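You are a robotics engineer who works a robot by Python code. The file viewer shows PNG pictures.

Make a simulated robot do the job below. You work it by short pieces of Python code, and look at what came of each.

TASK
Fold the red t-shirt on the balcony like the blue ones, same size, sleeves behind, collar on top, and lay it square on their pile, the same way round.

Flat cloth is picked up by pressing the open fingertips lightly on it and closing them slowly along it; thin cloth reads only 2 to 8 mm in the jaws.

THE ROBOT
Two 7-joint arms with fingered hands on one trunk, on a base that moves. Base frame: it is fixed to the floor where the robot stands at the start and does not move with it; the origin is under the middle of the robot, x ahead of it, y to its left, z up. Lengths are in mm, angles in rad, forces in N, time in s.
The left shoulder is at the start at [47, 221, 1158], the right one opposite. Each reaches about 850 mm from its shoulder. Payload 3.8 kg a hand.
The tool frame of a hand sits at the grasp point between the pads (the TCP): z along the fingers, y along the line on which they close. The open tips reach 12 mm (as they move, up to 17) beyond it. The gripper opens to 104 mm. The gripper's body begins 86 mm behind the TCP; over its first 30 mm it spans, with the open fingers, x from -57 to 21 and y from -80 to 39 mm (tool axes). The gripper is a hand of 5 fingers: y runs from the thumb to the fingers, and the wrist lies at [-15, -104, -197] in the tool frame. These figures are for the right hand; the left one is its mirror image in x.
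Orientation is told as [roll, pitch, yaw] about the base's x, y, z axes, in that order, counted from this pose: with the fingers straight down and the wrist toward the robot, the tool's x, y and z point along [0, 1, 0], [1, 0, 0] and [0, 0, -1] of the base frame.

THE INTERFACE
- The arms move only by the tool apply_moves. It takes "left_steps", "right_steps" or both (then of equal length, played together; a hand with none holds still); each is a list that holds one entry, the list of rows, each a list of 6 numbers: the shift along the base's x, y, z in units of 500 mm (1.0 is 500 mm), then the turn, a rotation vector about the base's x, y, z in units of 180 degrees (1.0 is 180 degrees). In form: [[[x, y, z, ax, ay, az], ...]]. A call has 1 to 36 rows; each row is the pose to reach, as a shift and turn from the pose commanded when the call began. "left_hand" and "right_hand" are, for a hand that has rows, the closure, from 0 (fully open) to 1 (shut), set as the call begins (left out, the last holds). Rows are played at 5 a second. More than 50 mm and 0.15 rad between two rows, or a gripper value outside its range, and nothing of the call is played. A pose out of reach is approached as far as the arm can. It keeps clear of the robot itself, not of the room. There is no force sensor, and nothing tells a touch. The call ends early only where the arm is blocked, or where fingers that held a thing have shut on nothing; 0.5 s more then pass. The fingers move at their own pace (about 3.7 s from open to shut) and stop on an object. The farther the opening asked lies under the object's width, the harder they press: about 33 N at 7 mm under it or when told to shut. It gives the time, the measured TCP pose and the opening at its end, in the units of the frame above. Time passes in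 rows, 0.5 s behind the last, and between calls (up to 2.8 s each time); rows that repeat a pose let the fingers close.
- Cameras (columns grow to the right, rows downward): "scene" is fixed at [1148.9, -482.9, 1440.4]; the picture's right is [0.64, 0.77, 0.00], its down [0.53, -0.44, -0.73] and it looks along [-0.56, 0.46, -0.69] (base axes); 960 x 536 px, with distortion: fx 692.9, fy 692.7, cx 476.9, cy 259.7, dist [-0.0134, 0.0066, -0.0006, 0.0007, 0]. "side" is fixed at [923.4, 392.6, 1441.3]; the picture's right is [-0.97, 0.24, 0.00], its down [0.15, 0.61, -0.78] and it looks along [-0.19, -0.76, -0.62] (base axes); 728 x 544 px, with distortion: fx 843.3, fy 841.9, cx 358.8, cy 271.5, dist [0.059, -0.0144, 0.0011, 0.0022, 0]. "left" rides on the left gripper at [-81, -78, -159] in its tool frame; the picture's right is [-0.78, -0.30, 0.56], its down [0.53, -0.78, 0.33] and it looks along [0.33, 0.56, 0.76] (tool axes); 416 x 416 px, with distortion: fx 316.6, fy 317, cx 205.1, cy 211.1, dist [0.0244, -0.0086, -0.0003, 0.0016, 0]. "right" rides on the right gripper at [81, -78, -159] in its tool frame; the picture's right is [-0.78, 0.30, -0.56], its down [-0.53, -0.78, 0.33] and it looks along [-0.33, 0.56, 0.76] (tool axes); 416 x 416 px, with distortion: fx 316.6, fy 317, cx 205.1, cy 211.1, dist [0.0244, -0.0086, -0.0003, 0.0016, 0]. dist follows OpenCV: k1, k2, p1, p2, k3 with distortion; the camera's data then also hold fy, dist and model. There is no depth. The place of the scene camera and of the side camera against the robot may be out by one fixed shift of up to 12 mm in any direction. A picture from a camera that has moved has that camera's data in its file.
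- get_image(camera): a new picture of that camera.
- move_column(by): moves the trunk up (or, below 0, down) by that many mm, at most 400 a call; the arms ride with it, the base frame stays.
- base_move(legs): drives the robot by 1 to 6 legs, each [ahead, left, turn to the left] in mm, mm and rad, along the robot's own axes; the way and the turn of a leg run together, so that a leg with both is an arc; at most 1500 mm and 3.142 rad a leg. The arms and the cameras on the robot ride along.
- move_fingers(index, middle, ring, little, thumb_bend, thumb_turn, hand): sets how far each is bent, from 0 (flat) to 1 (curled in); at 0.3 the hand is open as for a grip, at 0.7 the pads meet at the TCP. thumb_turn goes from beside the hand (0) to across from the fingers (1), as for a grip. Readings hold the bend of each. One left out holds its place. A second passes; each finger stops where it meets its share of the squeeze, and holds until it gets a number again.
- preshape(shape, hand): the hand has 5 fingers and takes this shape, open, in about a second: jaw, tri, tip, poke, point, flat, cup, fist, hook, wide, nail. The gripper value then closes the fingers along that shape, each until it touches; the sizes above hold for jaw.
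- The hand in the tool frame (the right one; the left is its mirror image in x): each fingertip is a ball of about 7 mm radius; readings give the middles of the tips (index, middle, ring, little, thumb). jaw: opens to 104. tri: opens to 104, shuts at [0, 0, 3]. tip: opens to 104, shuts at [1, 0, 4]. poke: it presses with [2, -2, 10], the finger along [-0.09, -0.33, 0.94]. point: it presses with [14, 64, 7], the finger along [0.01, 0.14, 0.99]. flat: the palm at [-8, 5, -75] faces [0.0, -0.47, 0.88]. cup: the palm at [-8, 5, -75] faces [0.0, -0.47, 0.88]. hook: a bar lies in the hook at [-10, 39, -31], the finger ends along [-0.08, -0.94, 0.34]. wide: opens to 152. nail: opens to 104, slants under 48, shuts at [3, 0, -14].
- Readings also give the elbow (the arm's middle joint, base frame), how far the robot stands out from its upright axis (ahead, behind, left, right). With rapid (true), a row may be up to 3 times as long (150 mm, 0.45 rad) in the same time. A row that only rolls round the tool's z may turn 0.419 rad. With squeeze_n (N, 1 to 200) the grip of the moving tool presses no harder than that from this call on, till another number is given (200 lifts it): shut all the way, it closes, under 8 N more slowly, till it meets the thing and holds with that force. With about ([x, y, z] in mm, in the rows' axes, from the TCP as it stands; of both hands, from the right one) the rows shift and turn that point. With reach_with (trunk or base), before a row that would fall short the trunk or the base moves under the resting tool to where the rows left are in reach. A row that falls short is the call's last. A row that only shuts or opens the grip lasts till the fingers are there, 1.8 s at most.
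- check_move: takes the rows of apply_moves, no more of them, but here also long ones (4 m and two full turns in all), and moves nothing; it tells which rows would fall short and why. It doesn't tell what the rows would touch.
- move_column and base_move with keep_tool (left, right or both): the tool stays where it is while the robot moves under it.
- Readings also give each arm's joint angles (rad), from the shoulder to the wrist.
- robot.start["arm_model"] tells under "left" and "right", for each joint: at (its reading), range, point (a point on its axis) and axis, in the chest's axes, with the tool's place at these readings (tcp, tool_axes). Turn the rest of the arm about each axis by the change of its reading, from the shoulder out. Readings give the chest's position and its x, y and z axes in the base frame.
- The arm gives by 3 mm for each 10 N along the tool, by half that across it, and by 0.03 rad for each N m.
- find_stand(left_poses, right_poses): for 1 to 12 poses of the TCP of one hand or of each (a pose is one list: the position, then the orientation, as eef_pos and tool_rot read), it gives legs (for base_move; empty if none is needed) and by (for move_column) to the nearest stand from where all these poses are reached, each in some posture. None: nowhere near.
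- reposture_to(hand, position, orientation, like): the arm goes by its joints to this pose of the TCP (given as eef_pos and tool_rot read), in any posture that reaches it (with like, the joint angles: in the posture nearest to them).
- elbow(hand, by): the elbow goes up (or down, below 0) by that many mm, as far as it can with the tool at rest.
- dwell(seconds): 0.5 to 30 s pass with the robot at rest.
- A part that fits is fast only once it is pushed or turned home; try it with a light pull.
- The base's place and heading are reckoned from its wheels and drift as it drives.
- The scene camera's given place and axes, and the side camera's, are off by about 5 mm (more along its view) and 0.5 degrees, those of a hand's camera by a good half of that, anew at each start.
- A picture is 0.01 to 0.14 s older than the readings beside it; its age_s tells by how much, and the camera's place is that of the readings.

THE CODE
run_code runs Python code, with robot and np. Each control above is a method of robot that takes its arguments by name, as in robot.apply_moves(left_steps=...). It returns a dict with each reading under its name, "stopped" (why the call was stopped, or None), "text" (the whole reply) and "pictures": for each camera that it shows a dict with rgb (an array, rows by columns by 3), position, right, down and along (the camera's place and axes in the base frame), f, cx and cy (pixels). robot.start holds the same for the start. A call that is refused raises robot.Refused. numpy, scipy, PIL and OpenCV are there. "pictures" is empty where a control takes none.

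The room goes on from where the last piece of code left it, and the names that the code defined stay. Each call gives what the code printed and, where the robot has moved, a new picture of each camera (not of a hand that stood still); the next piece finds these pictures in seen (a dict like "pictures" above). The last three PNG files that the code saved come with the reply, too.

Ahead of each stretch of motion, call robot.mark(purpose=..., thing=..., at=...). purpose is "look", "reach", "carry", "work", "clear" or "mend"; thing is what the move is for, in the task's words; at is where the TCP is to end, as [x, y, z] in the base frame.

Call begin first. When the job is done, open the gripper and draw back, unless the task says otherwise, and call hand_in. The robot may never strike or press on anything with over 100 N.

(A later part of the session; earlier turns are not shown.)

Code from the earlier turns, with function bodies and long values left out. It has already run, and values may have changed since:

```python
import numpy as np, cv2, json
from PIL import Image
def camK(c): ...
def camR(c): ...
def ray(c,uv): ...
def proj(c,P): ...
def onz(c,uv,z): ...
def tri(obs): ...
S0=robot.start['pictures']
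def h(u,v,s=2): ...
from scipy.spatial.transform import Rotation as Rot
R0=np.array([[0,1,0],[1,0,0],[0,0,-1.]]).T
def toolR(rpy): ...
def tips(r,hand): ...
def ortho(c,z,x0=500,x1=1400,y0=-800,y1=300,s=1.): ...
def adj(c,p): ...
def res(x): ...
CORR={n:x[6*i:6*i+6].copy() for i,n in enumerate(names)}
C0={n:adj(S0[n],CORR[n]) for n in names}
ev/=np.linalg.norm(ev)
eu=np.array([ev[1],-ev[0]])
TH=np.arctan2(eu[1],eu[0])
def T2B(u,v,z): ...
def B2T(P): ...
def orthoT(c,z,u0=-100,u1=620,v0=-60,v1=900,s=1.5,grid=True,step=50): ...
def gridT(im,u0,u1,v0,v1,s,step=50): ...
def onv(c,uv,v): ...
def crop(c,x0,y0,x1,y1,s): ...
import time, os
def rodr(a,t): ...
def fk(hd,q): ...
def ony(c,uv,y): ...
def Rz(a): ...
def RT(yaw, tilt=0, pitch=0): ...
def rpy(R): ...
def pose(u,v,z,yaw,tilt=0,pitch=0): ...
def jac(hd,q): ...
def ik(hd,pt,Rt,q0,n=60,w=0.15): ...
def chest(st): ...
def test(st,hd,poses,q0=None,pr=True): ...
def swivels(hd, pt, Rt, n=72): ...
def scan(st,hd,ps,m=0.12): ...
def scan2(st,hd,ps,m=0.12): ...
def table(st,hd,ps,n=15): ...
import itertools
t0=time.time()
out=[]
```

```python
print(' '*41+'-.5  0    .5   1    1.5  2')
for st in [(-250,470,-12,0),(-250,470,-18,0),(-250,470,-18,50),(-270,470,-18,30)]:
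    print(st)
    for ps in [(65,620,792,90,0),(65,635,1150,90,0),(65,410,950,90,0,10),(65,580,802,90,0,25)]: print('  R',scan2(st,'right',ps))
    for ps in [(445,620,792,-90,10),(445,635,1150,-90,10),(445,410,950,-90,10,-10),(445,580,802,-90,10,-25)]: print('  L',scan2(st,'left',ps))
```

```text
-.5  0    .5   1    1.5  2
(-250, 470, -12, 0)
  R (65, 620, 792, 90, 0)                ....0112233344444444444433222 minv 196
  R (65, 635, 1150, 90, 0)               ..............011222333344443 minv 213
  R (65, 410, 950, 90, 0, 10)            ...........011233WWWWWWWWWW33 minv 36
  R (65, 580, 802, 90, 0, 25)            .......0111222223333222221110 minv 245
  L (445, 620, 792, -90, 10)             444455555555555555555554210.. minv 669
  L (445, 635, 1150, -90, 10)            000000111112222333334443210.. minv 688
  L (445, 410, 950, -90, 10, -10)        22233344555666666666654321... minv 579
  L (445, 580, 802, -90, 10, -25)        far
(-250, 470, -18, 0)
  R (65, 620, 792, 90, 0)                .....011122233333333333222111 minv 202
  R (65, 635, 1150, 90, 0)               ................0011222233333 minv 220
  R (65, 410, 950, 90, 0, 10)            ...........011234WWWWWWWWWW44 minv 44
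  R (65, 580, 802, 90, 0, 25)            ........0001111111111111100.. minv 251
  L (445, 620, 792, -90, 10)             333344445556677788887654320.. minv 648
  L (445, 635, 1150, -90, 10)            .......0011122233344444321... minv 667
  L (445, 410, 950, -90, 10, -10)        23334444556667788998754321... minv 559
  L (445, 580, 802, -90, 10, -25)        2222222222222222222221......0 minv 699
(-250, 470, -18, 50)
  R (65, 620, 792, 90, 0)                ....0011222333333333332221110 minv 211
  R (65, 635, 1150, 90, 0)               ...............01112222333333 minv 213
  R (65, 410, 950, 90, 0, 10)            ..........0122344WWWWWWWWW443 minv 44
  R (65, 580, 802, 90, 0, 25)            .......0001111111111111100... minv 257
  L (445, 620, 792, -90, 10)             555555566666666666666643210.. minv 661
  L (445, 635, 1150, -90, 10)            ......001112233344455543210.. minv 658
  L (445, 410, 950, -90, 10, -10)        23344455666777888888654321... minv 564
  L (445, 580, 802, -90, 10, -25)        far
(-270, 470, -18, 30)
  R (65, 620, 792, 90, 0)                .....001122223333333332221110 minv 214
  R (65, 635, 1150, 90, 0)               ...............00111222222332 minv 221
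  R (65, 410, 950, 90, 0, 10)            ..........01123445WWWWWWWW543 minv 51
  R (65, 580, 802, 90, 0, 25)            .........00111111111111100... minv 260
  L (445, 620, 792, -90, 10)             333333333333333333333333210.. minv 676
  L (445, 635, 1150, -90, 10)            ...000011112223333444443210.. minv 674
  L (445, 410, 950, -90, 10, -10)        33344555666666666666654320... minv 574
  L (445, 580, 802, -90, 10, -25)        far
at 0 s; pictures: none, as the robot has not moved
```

```python
print(RT(90,-10,-25)[:,2]@np.r_[eu,0],RT(90,-10,-25)[:,2]@np.r_[ev,0],RT(-90,0,25)[:,2]@np.r_[ev,0])
print(' '*41+'-.5  0    .5   1    1.5  2')
for st in [(-250,450,17,0),(-250,470,17,0),(-250,470,17,-40),(-245,470,10,0),(-260,470,22,0)]:
    print(st)
    for ps in [(65,440,792,-90,0),(65,385,1150,-90,0),(65,385,1150,-80,10,0),(65,600,950,-90,0,10),(65,430,802,-90,0,25)]: print('  L',scan2(st,'left',ps))
    for ps in [(445,440,792,90,-10),(445,385,1150,90,-10),(445,600,950,90,-10,-10),(445,430,802,90,-10,-25)]: print('  R',scan2(st,'right',ps))
```

```text
0.15737869562426268 0.42261826174069944 0.4226182617406994
                                         -.5  0    .5   1    1.5  2
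(-250, 450, 17, 0)
  L (65, 440, 792, -90, 0)               ..011223344566666666666554332 minv 526
  L (65, 385, 1150, -90, 0)              ............01223445556665432 minv 446
  L (65, 385, 1150, -80, 10, 0)          .............0123345555555554 minv 428
  L (65, 600, 950, -90, 0, 10)           ............01233333333333321 minv 541
  L (65, 430, 802, -90, 0, 25)           ....0000011122344555544443332 minv 499
  R (445, 440, 792, 90, -10)             334445566677777777777765321.. minv 203
  R (445, 385, 1150, 90, -10)            ....00011122233344455544320.. minv 177
  R (445, 600, 950, 90, -10, -10)        122233344455555555555553210.. minv 288
  R (445, 430, 802, 90, -10, -25)        4444444444444444444321......0 minv 212
(-250, 470, 17, 0)
  L (65, 440, 792, -90, 0)               ..011233445566666666666654332 minv 543
  L (65, 385, 1150, -90, 0)              ............01223344455555432 minv 459
  L (65, 385, 1150, -80, 10, 0)          .............0122334455566655 minv 443
  L (65, 600, 950, -90, 0, 10)           ............01233333333333332 minv 551
  L (65, 430, 802, -90, 0, 25)           .....000111223344444444333222 minv 514
  R (445, 440, 792, 90, -10)             334455566677777777777765321.. minv 209
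  R (445, 385, 1150, 90, -10)            .....0011112233344455543210.. minv 187
  R (445, 600, 950, 90, -10, -10)        122333444555666666666653210.. minv 285
  R (445, 430, 802, 90, -10, -25)        4444444444444444444321......0 minv 224
(-250, 470, 17, -40)
  L (65, 440, 792, -90, 0)               ...01122334455555555555555433 minv 535
  L (65, 385, 1150, -90, 0)              ............01122334445555432 minv 458
  L (65, 385, 1150, -80, 10, 0)          .............0112334445556654 minv 439
  L (65, 600, 950, -90, 0, 10)           .............1123333333333332 minv 550
  L (65, 430, 802, -90, 0, 25)           .........00112233444444433322 minv 505
  R (445, 440, 792, 90, -10)             3344445556667778888887654210. minv 194
  R (445, 385, 1150, 90, -10)            ...000011112222333344443210.. minv 214
  R (445, 600, 950, 90, -10, -10)        122333444555666666666654210.. minv 284
  R (445, 430, 802, 90, -10, -25)        3344445556666666654321......0 minv 189
(-245, 470, 10, 0)
  L (65, 440, 792, -90, 0)               ..012233445555555555555544322 minv 550
  L (65, 385, 1150, -90, 0)              ............01223455666665532 minv 451
  L (65, 385, 1150, -80, 10, 0)          .............0112345555555554 minv 436
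  L (65, 600, 950, -90, 0, 10)           ............01222222222222210 minv 550
  L (65, 430, 802, -90, 0, 25)           ....0000011122344555555544433 minv 521
  R (445, 440, 792, 90, -10)             333344444444444444444444321.. minv 245
  R (445, 385, 1150, 90, -10)            111111112222333334444443321.. minv 223
  R (445, 600, 950, 90, -10, -10)        far
  R (445, 430, 802, 90, -10, -25)        far
(-260, 470, 22, 0)
  L (65, 440, 792, -90, 0)               ...01123344555666666666554432 minv 538
  L (65, 385, 1150, -90, 0)              .............0112233344444432 minv 466
  L (65, 385, 1150, -80, 10, 0)          .............0112233444455555 minv 448
  L (65, 600, 950, -90, 0, 10)           ............01234444444444443 minv 553
  L (65, 430, 802, -90, 0, 25)           ......00111222333333333222211 minv 509
  R (445, 440, 792, 90, -10)             444555556667788888888765321.. minv 203
  R (445, 385, 1150, 90, -10)            ......001112223344455543210.. minv 182
  R (445, 600, 950, 90, -10, -10)        23334455566777777777765321... minv 275
  R (445, 430, 802, 90, -10, -25)        4444555555555555554321......0 minv 211
at 0 s; pictures: none, as the robot has not moved
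```

```python
a=orthoT(C0['left'],0,-450,100,550,1100,1.5,step=50)
b=orthoT(C0['scene'],100,-900,-350,500,1050,1.5,step=50)
Image.fromarray(np.hstack([a,b])).save('a.png')
Image.fromarray(crop(S0['left'],220,310,390,416,8)).save('b.png')
print(B2T(C0['left']['position']),B2T(C0['scene']['position']),B2T(C0['side']['position']))
for st in [(-255,425,17,0),(-260,420,17,0)]:
    print(st)
    for ps in [(65,440,792,-90,0),(65,385,1150,-90,0),(65,600,950,-90,0,10),(65,430,802,-90,0,25)]: print('  L',scan2(st,'left',ps))
    for ps in [(445,440,792,90,-10),(445,385,1150,90,-10),(445,600,950,90,-10,-10),(445,430,802,90,-10,-25)]: print('  R',scan2(st,'right',ps))
```

```text
[-208.3  558.6 1178.5] [ 545.5  250.6 1431.5] [  77.1 1024.8 1434.6]
(-255, 425, 17, 0)
  L (65, 440, 792, -90, 0)               ..011222344556666666666554322 minv 505
  L (65, 385, 1150, -90, 0)              ............01223455666654321 minv 431
  L (65, 600, 950, -90, 0, 10)           ............01233333333333321 minv 529
  L (65, 430, 802, -90, 0, 25)           .......0011122334555555554433 minv 479
  R (445, 440, 792, 90, -10)             333444555666666666666664321.. minv 206
  R (445, 385, 1150, 90, -10)            000011111222333444455554321.. minv 176
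  R (445, 600, 950, 90, -10, -10)        22222222222222222222222221... minv 321
  R (445, 430, 802, 90, -10, -25)        far
(-260, 420, 17, 0)
  L (65, 440, 792, -90, 0)               ..011122344556666666666554322 minv 501
  L (65, 385, 1150, -90, 0)              ............01223455667654321 minv 430
  L (65, 600, 950, -90, 0, 10)           ............01233444444444321 minv 528
  L (65, 430, 802, -90, 0, 25)           .......0011122334555555554433 minv 474
  R (445, 440, 792, 90, -10)             334444555555555555555554321.. minv 216
  R (445, 385, 1150, 90, -10)            011111112222333444455554321.. minv 184
  R (445, 600, 950, 90, -10, -10)        far
  R (445, 430, 802, 90, -10, -25)        far
at 0 s; pictures: a.png, b.png
```

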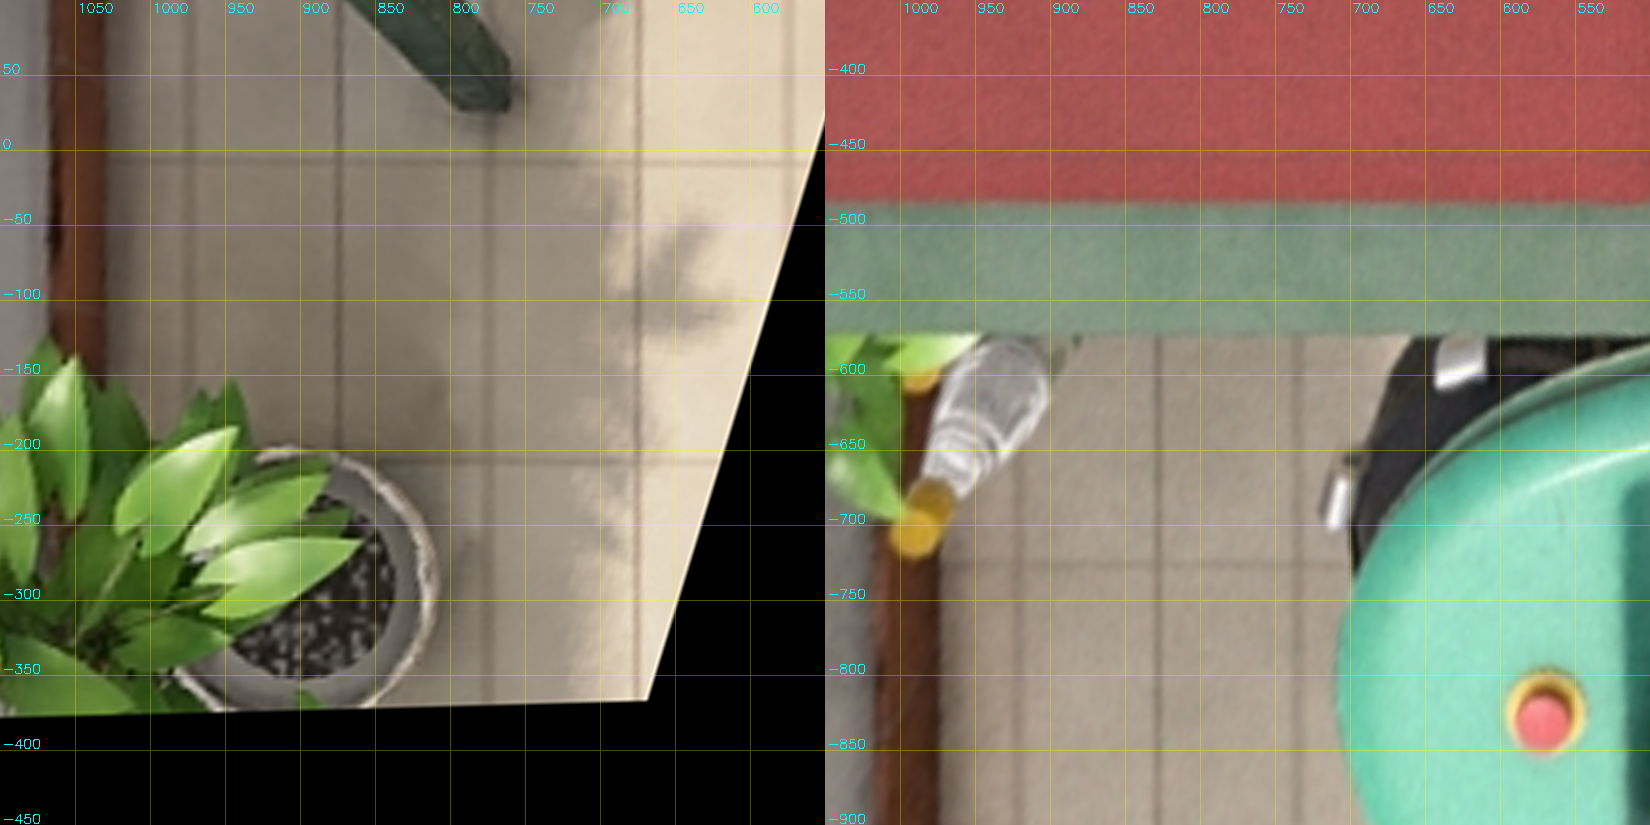

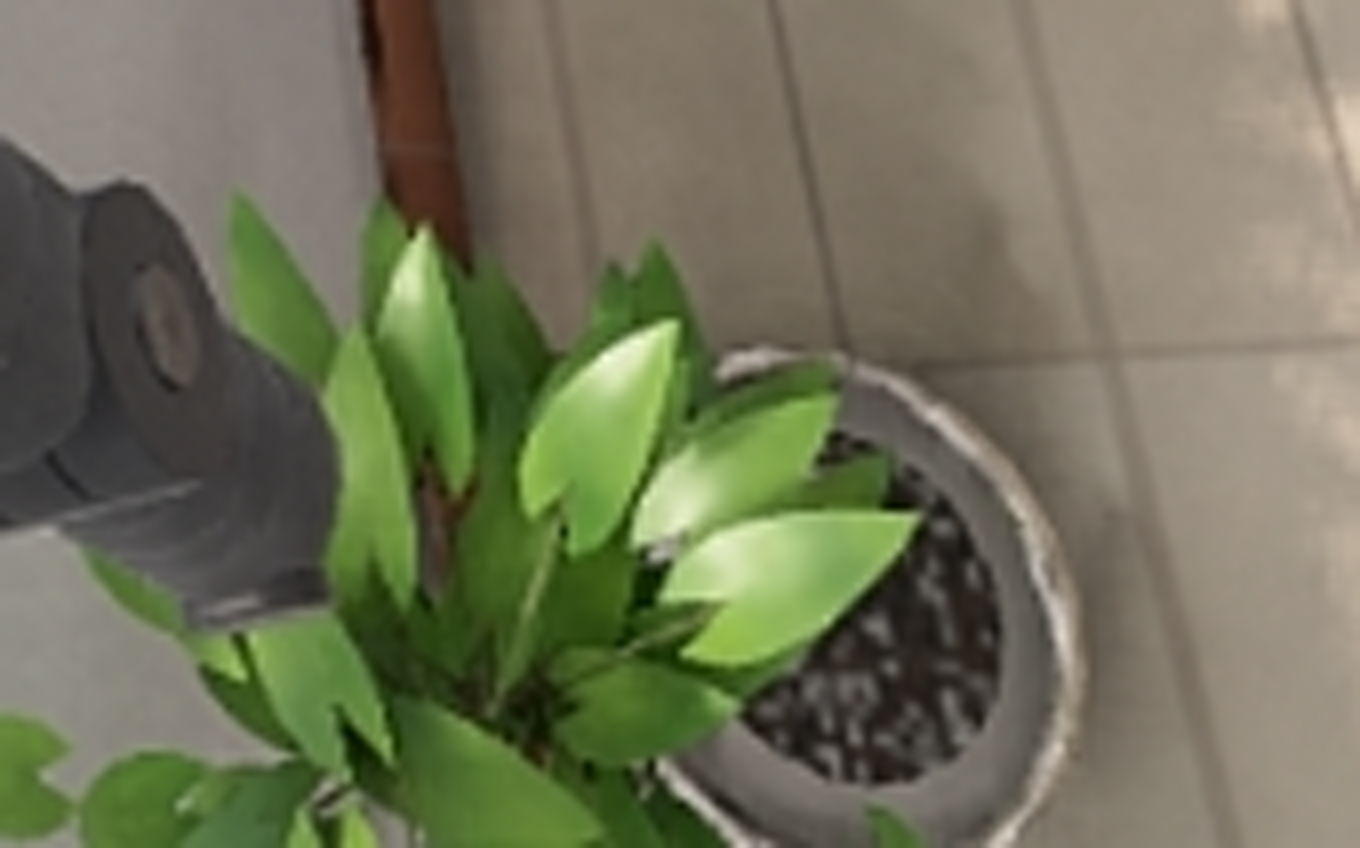

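```python
for nm,uv in [('midL',(760,212)),('midR',(527,305)),('bracket',(505,305))]: print(nm,onz(C0['scene'],h(*uv),740))
def pair(un,vn,c,D=380):
    return (un,vn),(round(un+D*np.cos(np.radians(c))),round(vn+D*np.sin(np.radians(c))))
print(' '*41+'-.5  0    .5   1    1.5  2')
for st in [(-250,405,17,0)]:
  for c in (0,-6,-10):
    print(st,c)
    P=[(pair(65,440,0),792,0,0),(pair(60,400,c),1150,c,0),(pair(60-210*np.sin(np.radians(c)),610,c),950,c,5),(pair(65,440,c),802,c,20)]
    for (n,f),z,cc,p in P: print('  L',scan2(st,'left',(round(n[0]),n[1],z,-90+cc,0,p)))
    for (n,f),z,cc,p in P: print('  R',scan2(st,'right',(f[0],f[1],z,90+cc,-14,-p)))
```

```text
midL [130.  127.2 740. ]
midR [ 127.9 -116.7  740. ]
bracket [ 115.4 -131.5  740. ]
                                         -.5  0    .5   1    1.5  2
(-250, 405, 17, 0) 0
  L (65, 440, 792, -90, 0, 0)            ..001122334555555555555544321 minv 489
  L (60, 400, 1150, -90, 0, 0)           ............01223455666654321 minv 423
  L (60, 610, 950, -90, 0, 5)            ............1123333333333210. minv 534
  L (65, 440, 802, -90, 0, 20)           ......00011223445566666655433 minv 470
  R (445, 440, 792, 90, -14, 0)          2233444556667777777777754310. minv 173
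  R (440, 400, 1150, 90, -14, 0)         0000011122233344555666543210. minv 143
  R (440, 610, 950, 90, -14, -5)         1111222223333344444444444321. minv 305
  R (445, 440, 802, 90, -14, -20)        34445556666666666654321.....0 minv 164
(-250, 405, 17, 0) -6
  L (65, 440, 792, -90, 0, 0)            ..001122334555555555555544321 minv 489
  L (60, 400, 1150, -96, 0, 0)           ............01123445666543210 minv 426
  L (82, 610, 950, -96, 0, 5)            ............01233444444443210 minv 538
  L (65, 440, 802, -96, 0, 20)           .......0011223345566666655433 minv 469
  R (445, 440, 792, 90, -14, 0)          2233444556667777777777754310. minv 173
  R (438, 360, 1150, 84, -14, 0)         ...0001112233344556677654320. minv 105
  R (460, 570, 950, 84, -14, -5)         11122233344445555555555553210 minv 263
  R (443, 400, 802, 84, -14, -20)        34445566778888888765321.....1 minv 113
(-250, 405, 17, 0) -10
  L (65, 440, 792, -90, 0, 0)            ..001122334555555555555544321 minv 489
  L (60, 400, 1150, -100, 0, 0)          ............0112344566654321. minv 427
  L (96, 610, 950, -100, 0, 5)           ............01223455555553210 minv 541
  L (65, 440, 802, -100, 0, 20)          ........011123345566666655433 minv 469
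  R (445, 440, 792, 90, -14, 0)          2233444556667777777777754310. minv 173
  R (434, 334, 1150, 80, -14, 0)         .....00112223344556677653210. minv 82
  R (471, 544, 950, 80, -14, -5)         11222333444555666666666654310 minv 240
  R (439, 374, 802, 80, -14, -20)        33445566778899999765421....01 minv 84
at 0 s; pictures: none, as the robot has not moved
```

```python
tgt=T2B(-250,405,0); print(tgt)
robot.mark(purpose='reach',thing='red t-shirt',at=[float(a) for a in T2B(65,440,792)])
r=robot.base_move(legs=[[float(tgt[0]+0.5),float(tgt[1]-3.2),0.0]])
print(r['text']); LAST=r
```

```text
[ 428.2 -100.     0. ]
time: 4.3
left_eef_pos: [1021.8, 20.2, 1021.6]
left_tool_rot: [0.0, 0.002, 0.009]
left_finger_gap: 103.7
left_shape: jaw
left_bend: [0.3, 0.3, 0.3, 0.3, 0.3, 0.97]
left_fingertips: [[-6.9, 58.0, 2.0], [11.5, 58.9, 4.1], [27.5, 59.7, -0.3], [42.5, 57.2, -19.4], [1.0, -58.6, 2.1]]
left_joint angles: [1.19, 0.471, -0.728, 1.709, 0.621, -1.71, 0.719]
left_elbow: [723.2, 235.0, 1045.9]
right_eef_pos: [966.9, -350.7, 1095.3]
right_tool_rot: [-0.003, 0.007, 0.0]
right_finger_gap: 103.7
right_shape: jaw
right_bend: [0.3, 0.3, 0.3, 0.3, 0.3, 0.97]
right_fingertips: [[5.8, 57.7, 2.9], [-11.0, 58.6, 4.5], [-27.7, 59.3, 0.0], [-43.2, 57.3, -19.6], [0.0, -58.8, 1.2]]
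right_joint angles: [1.114, 0.714, -0.374, 1.899, 0.82, -1.894, 0.522]
right_elbow: [684.9, -505.0, 1055.0]
trunk travel left (down, up): [-235.0, 221.0]
robot x, y, heading: [430.3, -104.9, 0.006]
stands out: [670.0, 380.0, 410.0, 480.0]
chest position: [438.1, -101.8, 1163.1]
chest axes: [[0.9917, 0.0043, -0.1284], [-0.0043, 1.0, 0.0], [0.1284, 0.0006, 0.9917]]
at 4 s; pictures: scene, right, left, side
```

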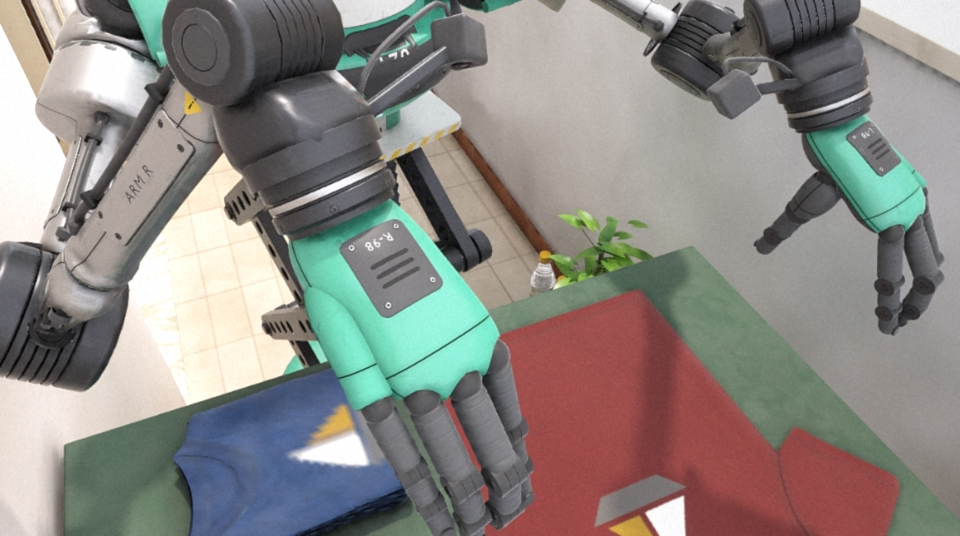

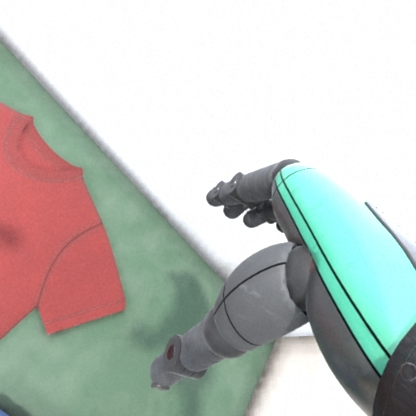

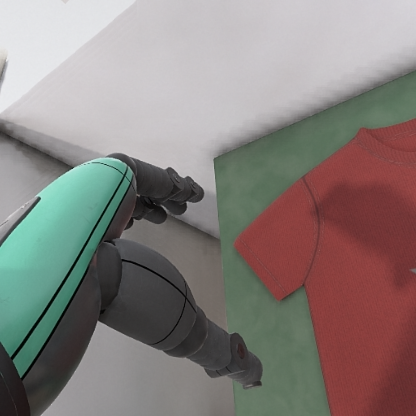

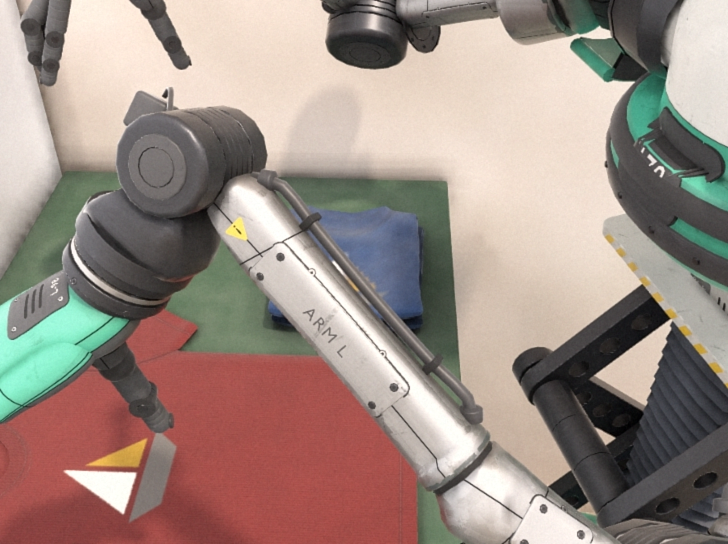

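```python
S1=dict(seen)
def fix(n,c):
    return adj(c,CORR[n]) if n in ('scene','side') else c
Image.fromarray(np.hstack([orthoT(S1['left'],784,200,600,450,850,2.),orthoT(S1['right'],784,200,600,200,600,2.)])).save('a.png')
CMD={}
def sync(r,hands=('left','right')):
    for hd in hands: CMD[hd]=(np.array(r[hd+'_eef_pos'],float),toolR(r[hd+'_tool_rot']))
sync(LAST)
def P_(ps): return (T2B(*ps[:3]),RT(*ps[3:]))
def rows_of(hd,path):
    p0,Rr=CMD[hd]
    return [[[float(a) for a in np.r_[(p-p0)/500.,Rot.from_matrix(R@Rr.T).as_rotvec()/np.pi]] for p,R in path]]
def ease(t): return t*t*(3-2*t)
def seg(a,b,n,f=ease,fz=None):
    rv=Rot.from_matrix(b[1]@a[1].T).as_rotvec(); out=[]
    for i in range(1,n+1):
        s=f(i/n); p=a[0]+(b[0]-a[0])*s
        if fz: p[2]=a[0][2]+(b[0][2]-a[0][2])*fz(i/n)
        out.append((p,Rot.from_rotvec(rv*s).as_matrix()@a[1]))
    return out
def tstate(r,hd):
    p=B2T(r[hd+'_eef_pos']); R=toolR(r[hd+'_tool_rot'])
    e=Rot.from_matrix((Rz(TH)@R0).T@R).as_euler('ZYX',degrees=True)
    return p,np.array([-e[0],e[1],e[2]])
def show(r):
    print('t',r['time'],'stopped',r['stopped'],'chest',r['chest position'])
    for hd in ('left','right'):
        p,e=tstate(r,hd); print(' ',hd,p,e,'cmd',B2T(CMD[hd][0]),'gap',r[hd+'_finger_gap'],'elbow',B2T(r[hd+'_elbow']).round().tolist(),'q',np.round(r[hd+'_joint angles'],2).tolist())
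        print('     tips',r[hd+'_fingertips'],'z',tips(r,hd)[:,2])
def chk(L=None,R=None):
    kw={}
    if L: kw['left_steps']=rows_of('left',L)
    if R: kw['right_steps']=rows_of('right',R)
    r=robot.check_move(**kw); print(r['text'])
def go(L=None,R=None,quiet=False,**kw):
    global LAST
    if L: kw['left_steps']=rows_of('left',L)
    if R: kw['right_steps']=rows_of('right',R)
    r=robot.apply_moves(**kw); LAST=r
    if L: CMD['left']=L[-1]
    if R: CMD['right']=R[-1]
    if r['stopped']: print('STOPPED',r['text'])
    if not quiet: show(r)
    return r
L=seg(CMD['left'],P_((66,440,850,-90,-4)),20,fz=lambda t:ease(t)**1.3); R=seg(CMD['right'],P_((443,440,850,90,-13)),20,fz=lambda t:ease(t)**1.3)
chk(L,R); show(LAST)
print(RT(-90,-4)[:,2]@np.r_[eu,0])
```

```text
every row is in reach
left fingertips at the last pose, as now bent (base frame): [[719.0, -211.0, 847.0], [734.0, -217.0, 845.0], [751.0, -223.0, 848.0], [767.0, -225.0, 866.0], [758.0, -101.0, 848.0]]
right fingertips at the last pose, as now bent (base frame): [[1114.0, -210.0, 846.0], [1130.0, -213.0, 848.0], [1145.0, -218.0, 856.0], [1155.0, -223.0, 878.0], [1085.0, -323.0, 848.0]]
t 4.3 stopped None chest [438.1, -101.8, 1163.1]
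  left [ 283.6  691.5 1021.6] [17.3  0.   0.1] cmd [ 283.6  691.5 1021.6] gap 103.7 elbow [-64.0, 811.0, 1046.0] q [1.19, 0.47, -0.73, 1.71, 0.62, -1.71, 0.72]
     tips [[-6.9, 58.0, 2.0], [11.5, 58.9, 4.1], [27.5, 59.7, -0.3], [42.5, 57.2, -19.4], [1.0, -58.6, 2.1]] z [1019.5 1017.4 1021.8 1040.9 1019.6]
  right [ 338.2  320.6 1095.3] [16.8 -0.2  0.4] cmd [ 338.2  320.6 1095.3] gap 103.7 elbow [113.0, 91.0, 1055.0] q [1.11, 0.71, -0.37, 1.9, 0.82, -1.89, 0.52]
     tips [[5.8, 57.7, 2.9], [-11.0, 58.6, 4.5], [-27.7, 59.3, 0.0], [-43.2, 57.3, -19.6], [0.0, -58.8, 1.2]] z [1092.  1090.4 1095.  1114.6 1094.5]
-0.06975647374412529
at 4 s; pictures: scene, side, a.png
```

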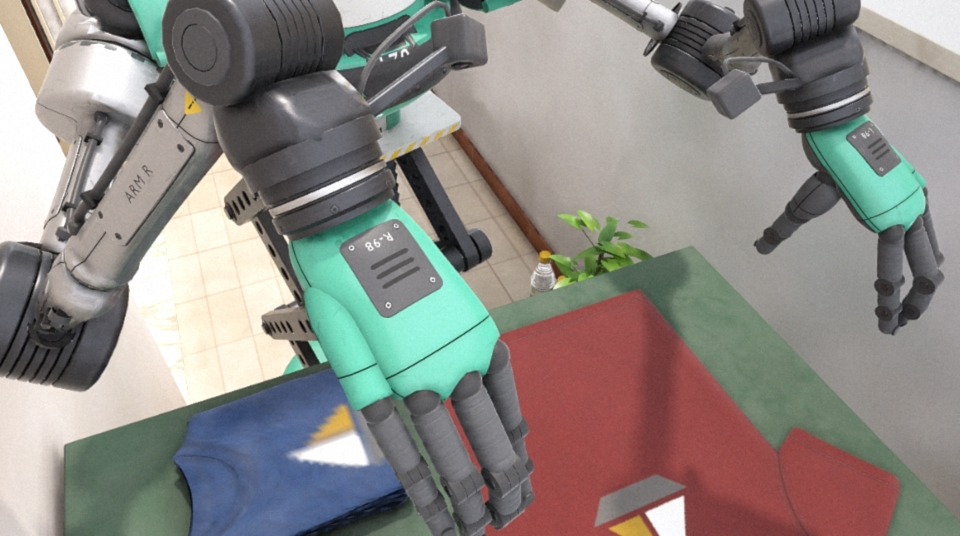

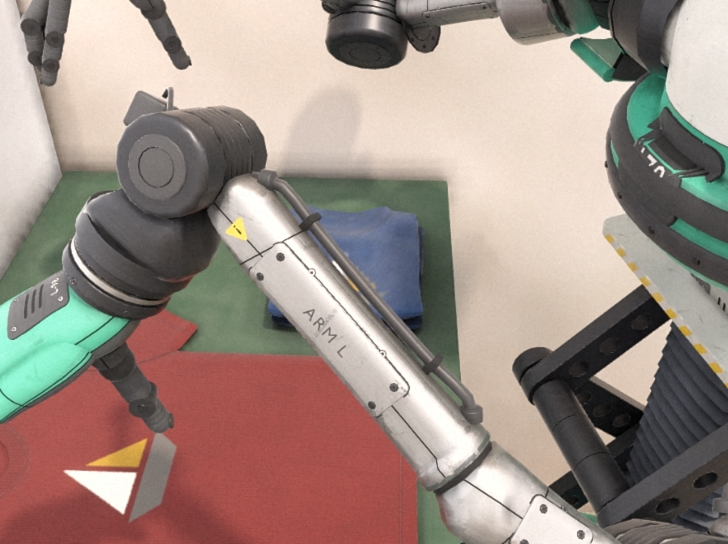

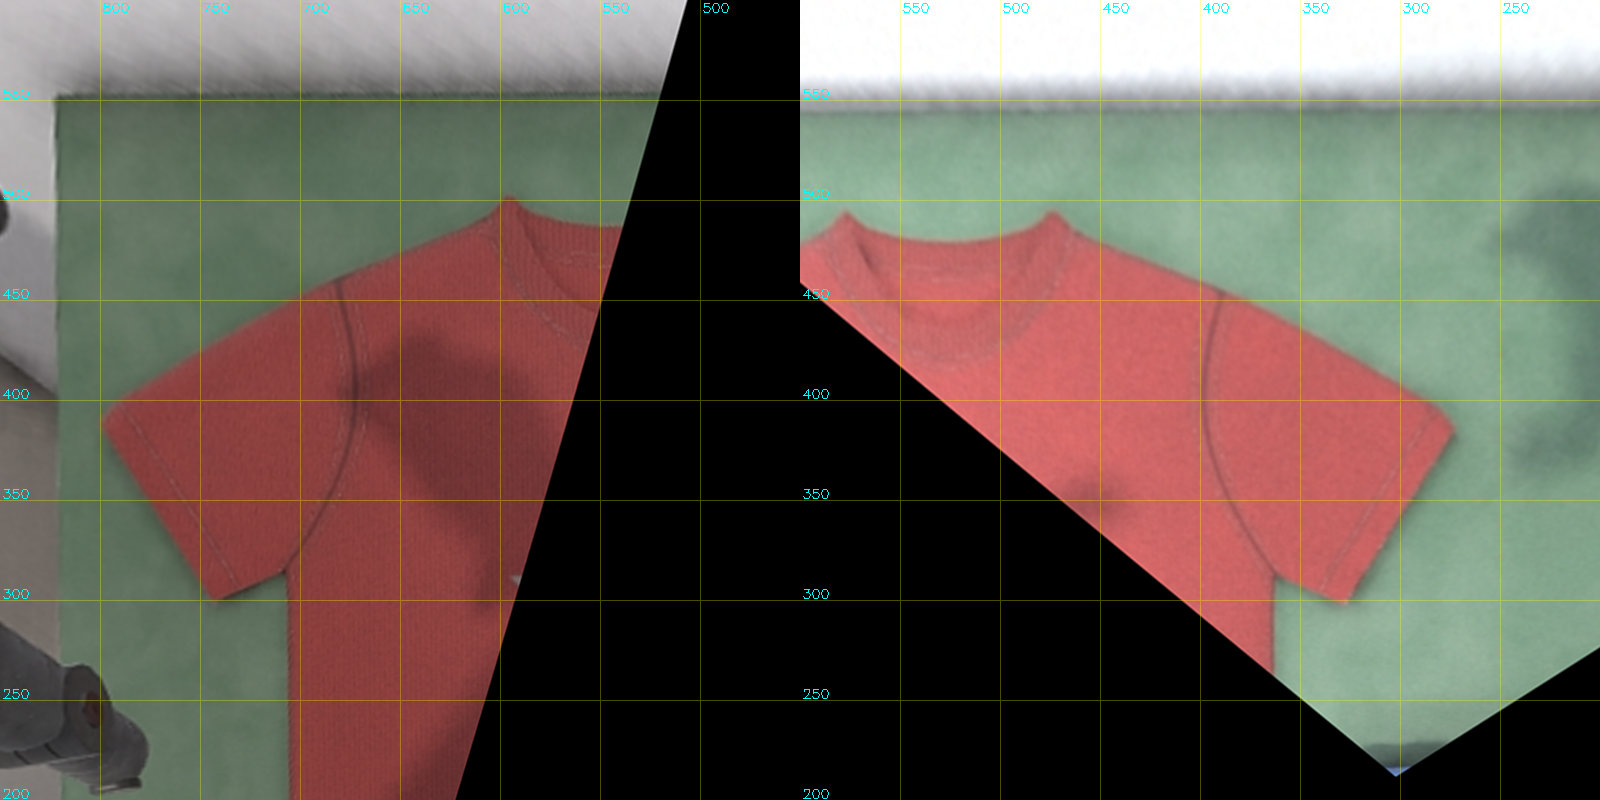

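```python
L=seg(CMD['left'],P_((70,444,845,-90,4)),20,fz=lambda t:ease(t)**1.3); R=seg(CMD['right'],P_((445,440,845,90,-12)),20,fz=lambda t:ease(t)**1.3)
robot.mark(purpose='reach',thing='red t-shirt, hem and shoulder on the fold line',at=[float(a) for a in T2B(70,444,795)])
r=go(L,R,left_hand=0.57,right_hand=0.57)
```

```text
t 8.8 stopped None chest [438.9, -101.8, 1163.2]
  left [ 70.2 443.9 844.3] [-90.1   3.9  -0.1] cmd [ 70. 444. 845.] gap 44.8 elbow [-131.0, 793.0, 956.0] q [0.79, 0.5, -1.05, 2.08, 1.19, -1.33, -0.63]
     tips [[-5.7, 28.9, 3.8], [11.3, 29.9, 4.6], [27.6, 29.1, 0.0], [43.4, 32.0, -12.7], [0.3, -29.4, 2.0]] z [840.2 840.5 846.2 860.  842.3]
  right [445.1 440.  844.6] [ 89.9 -12.   -0.1] cmd [445. 440. 845.] gap 44.0 elbow [122.0, 192.0, 1021.0] q [1.1, 0.37, -0.61, 0.92, 1.19, -1.23, -1.19]
     tips [[5.3, 28.7, 3.7], [-10.6, 29.9, 3.8], [-27.2, 29.3, -0.6], [-41.9, 31.7, -12.4], [0.6, -29.5, 2.4]] z [839.9 843.1 850.9 865.5 842.1]
at 9 s; pictures: scene, right, left, side
```

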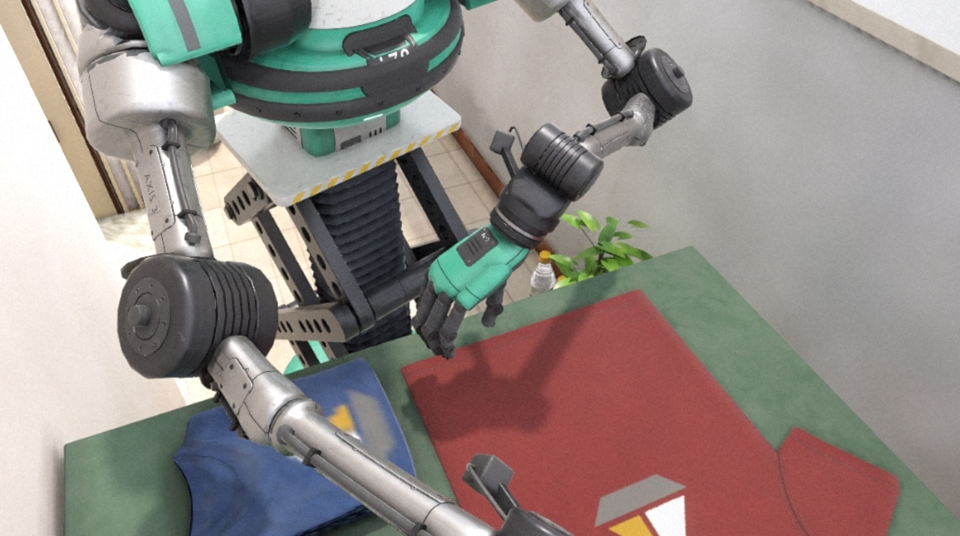

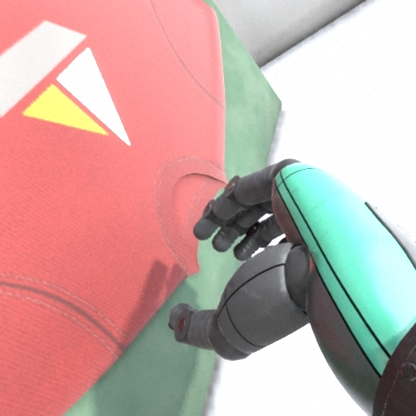

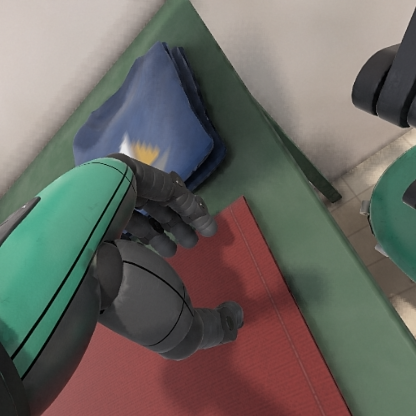

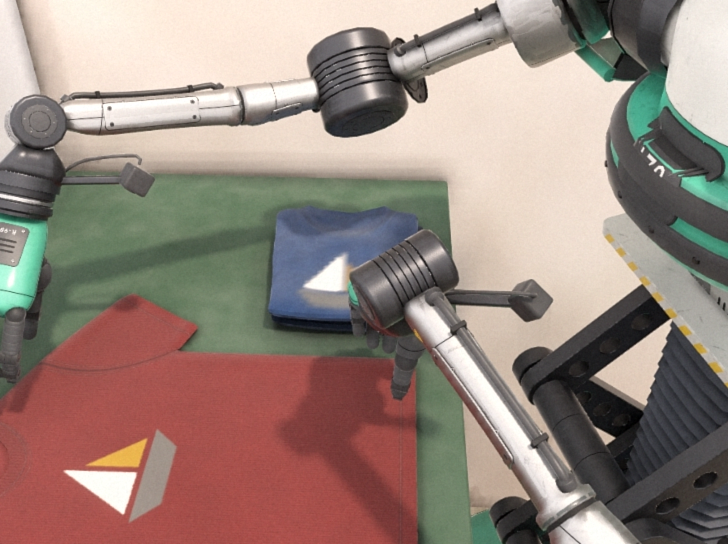

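```python
S2=dict(seen); R2=LAST
def big(c,s=3,P=None,box=None):
    im=cv2.resize(c['rgb'],None,fx=s,fy=s,interpolation=cv2.INTER_CUBIC)
    if P is not None:
        for p in proj(c,P): cv2.circle(im,(int(round((p[0]+.5)*s-.5)),int(round((p[1]+.5)*s-.5))),3,(0,255,255),-1)
    if box: im=im[box[1]*s:box[3]*s,box[0]*s:box[2]*s]
    return im
Image.fromarray(big(S2['left'],3,tips(R2,'left'))).save('a.png'); Image.fromarray(big(S2['right'],3,tips(R2,'right'))).save('b.png')
Image.fromarray(np.hstack([orthoT(S2['left'],784,-30,330,280,640,2.4,step=20),orthoT(S2['right'],784,240,600,320,680,2.4,step=20)])).save('c.png')
```

```text
at 9 s; pictures: a.png, b.png, c.png
```

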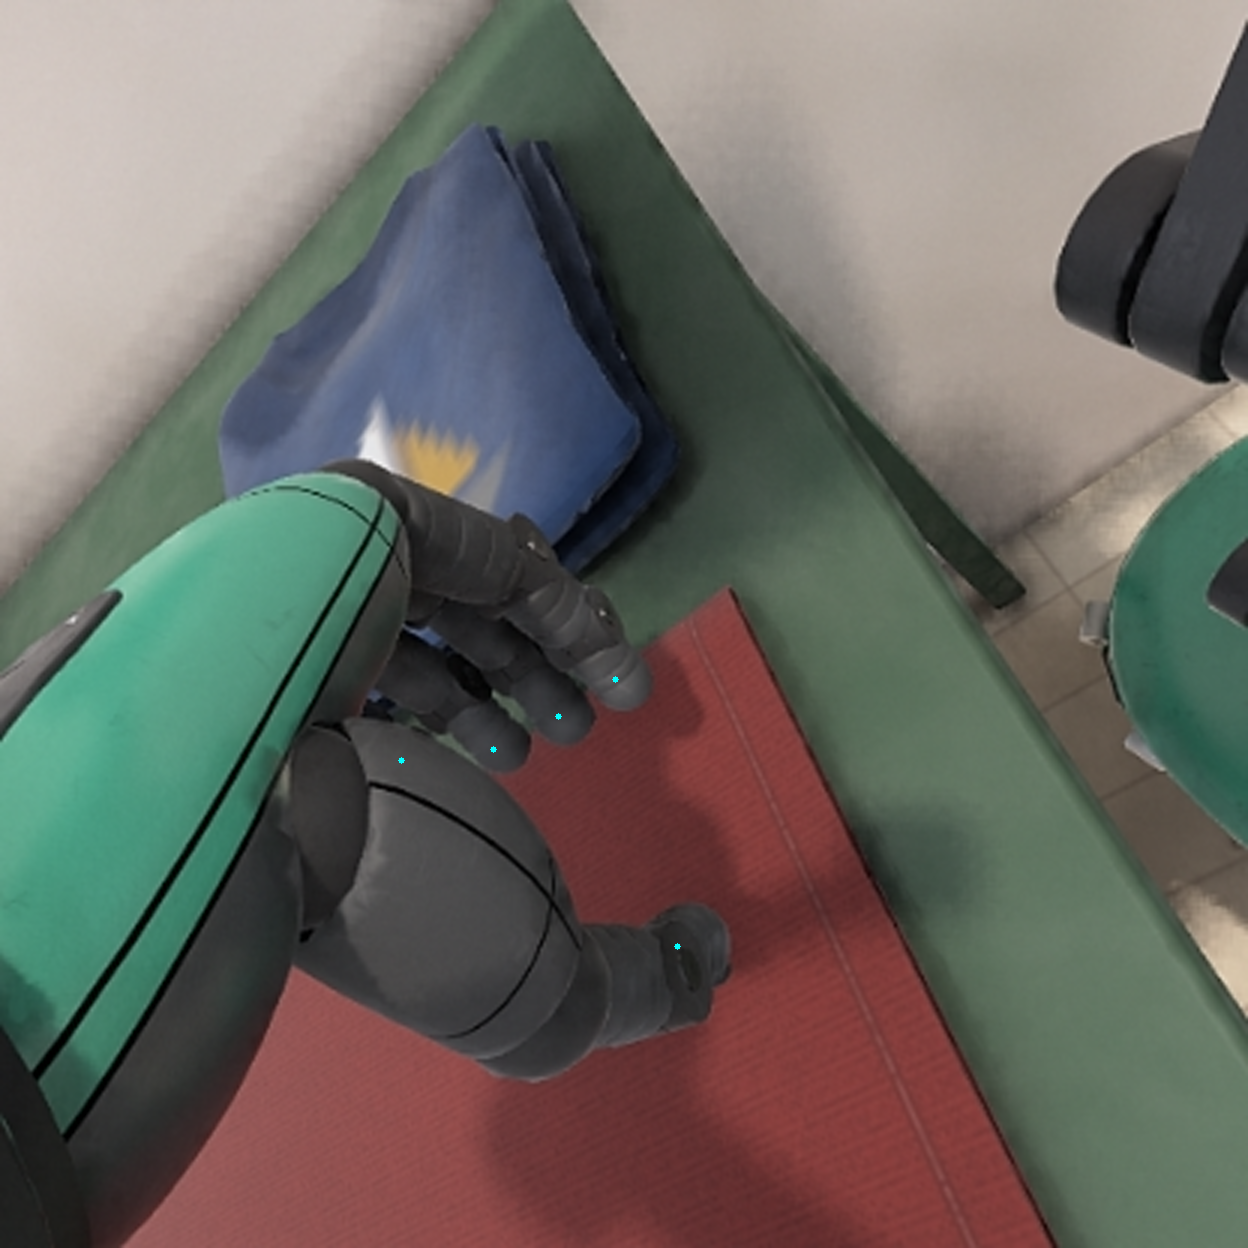

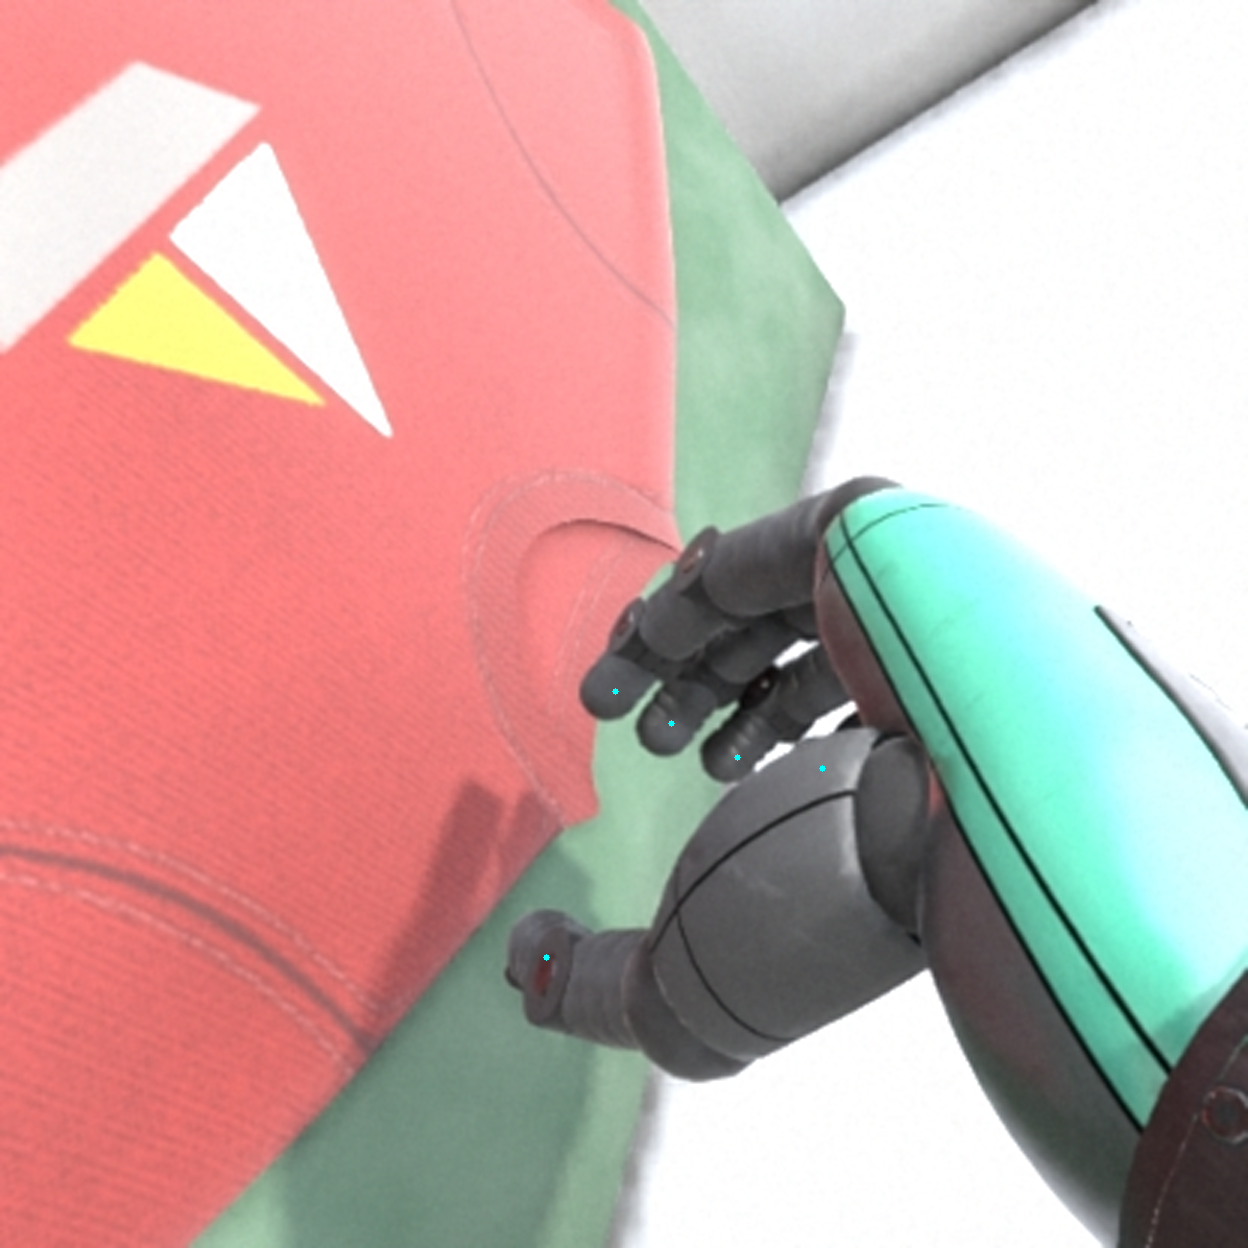

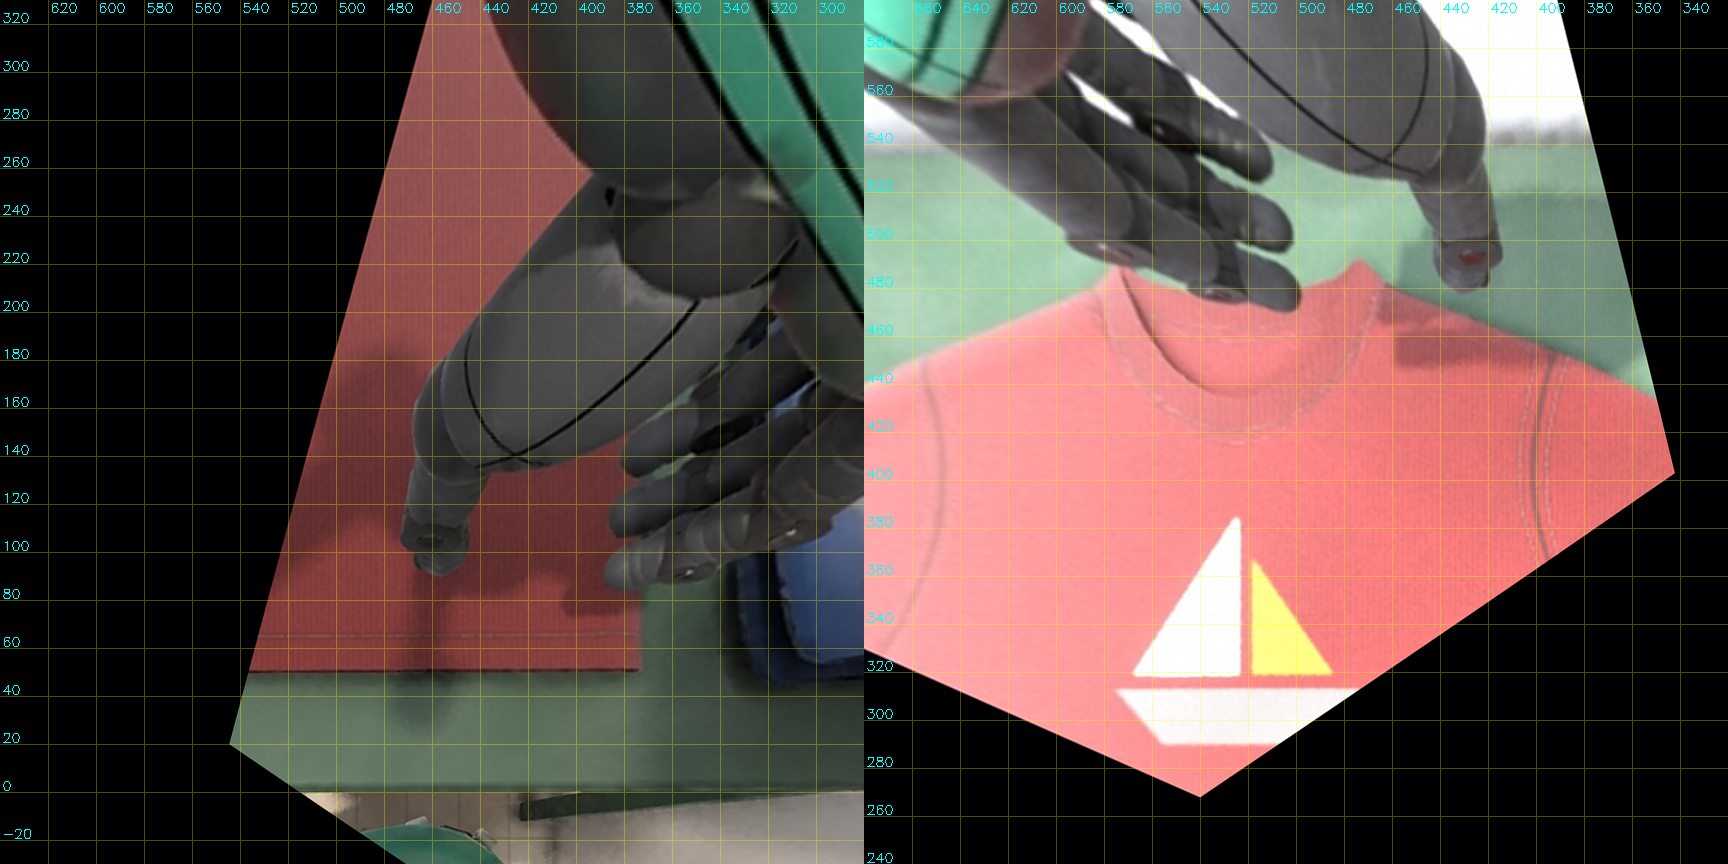

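```python
Image.fromarray(big(S1['left'],3)).save('a.png'); Image.fromarray(big(S1['right'],3)).save('b.png')
Image.fromarray(big(S0['side'],5,box=(0,280,300,544))).save('c.png')
```

```text
at 9 s; pictures: a.png, b.png, c.png
```

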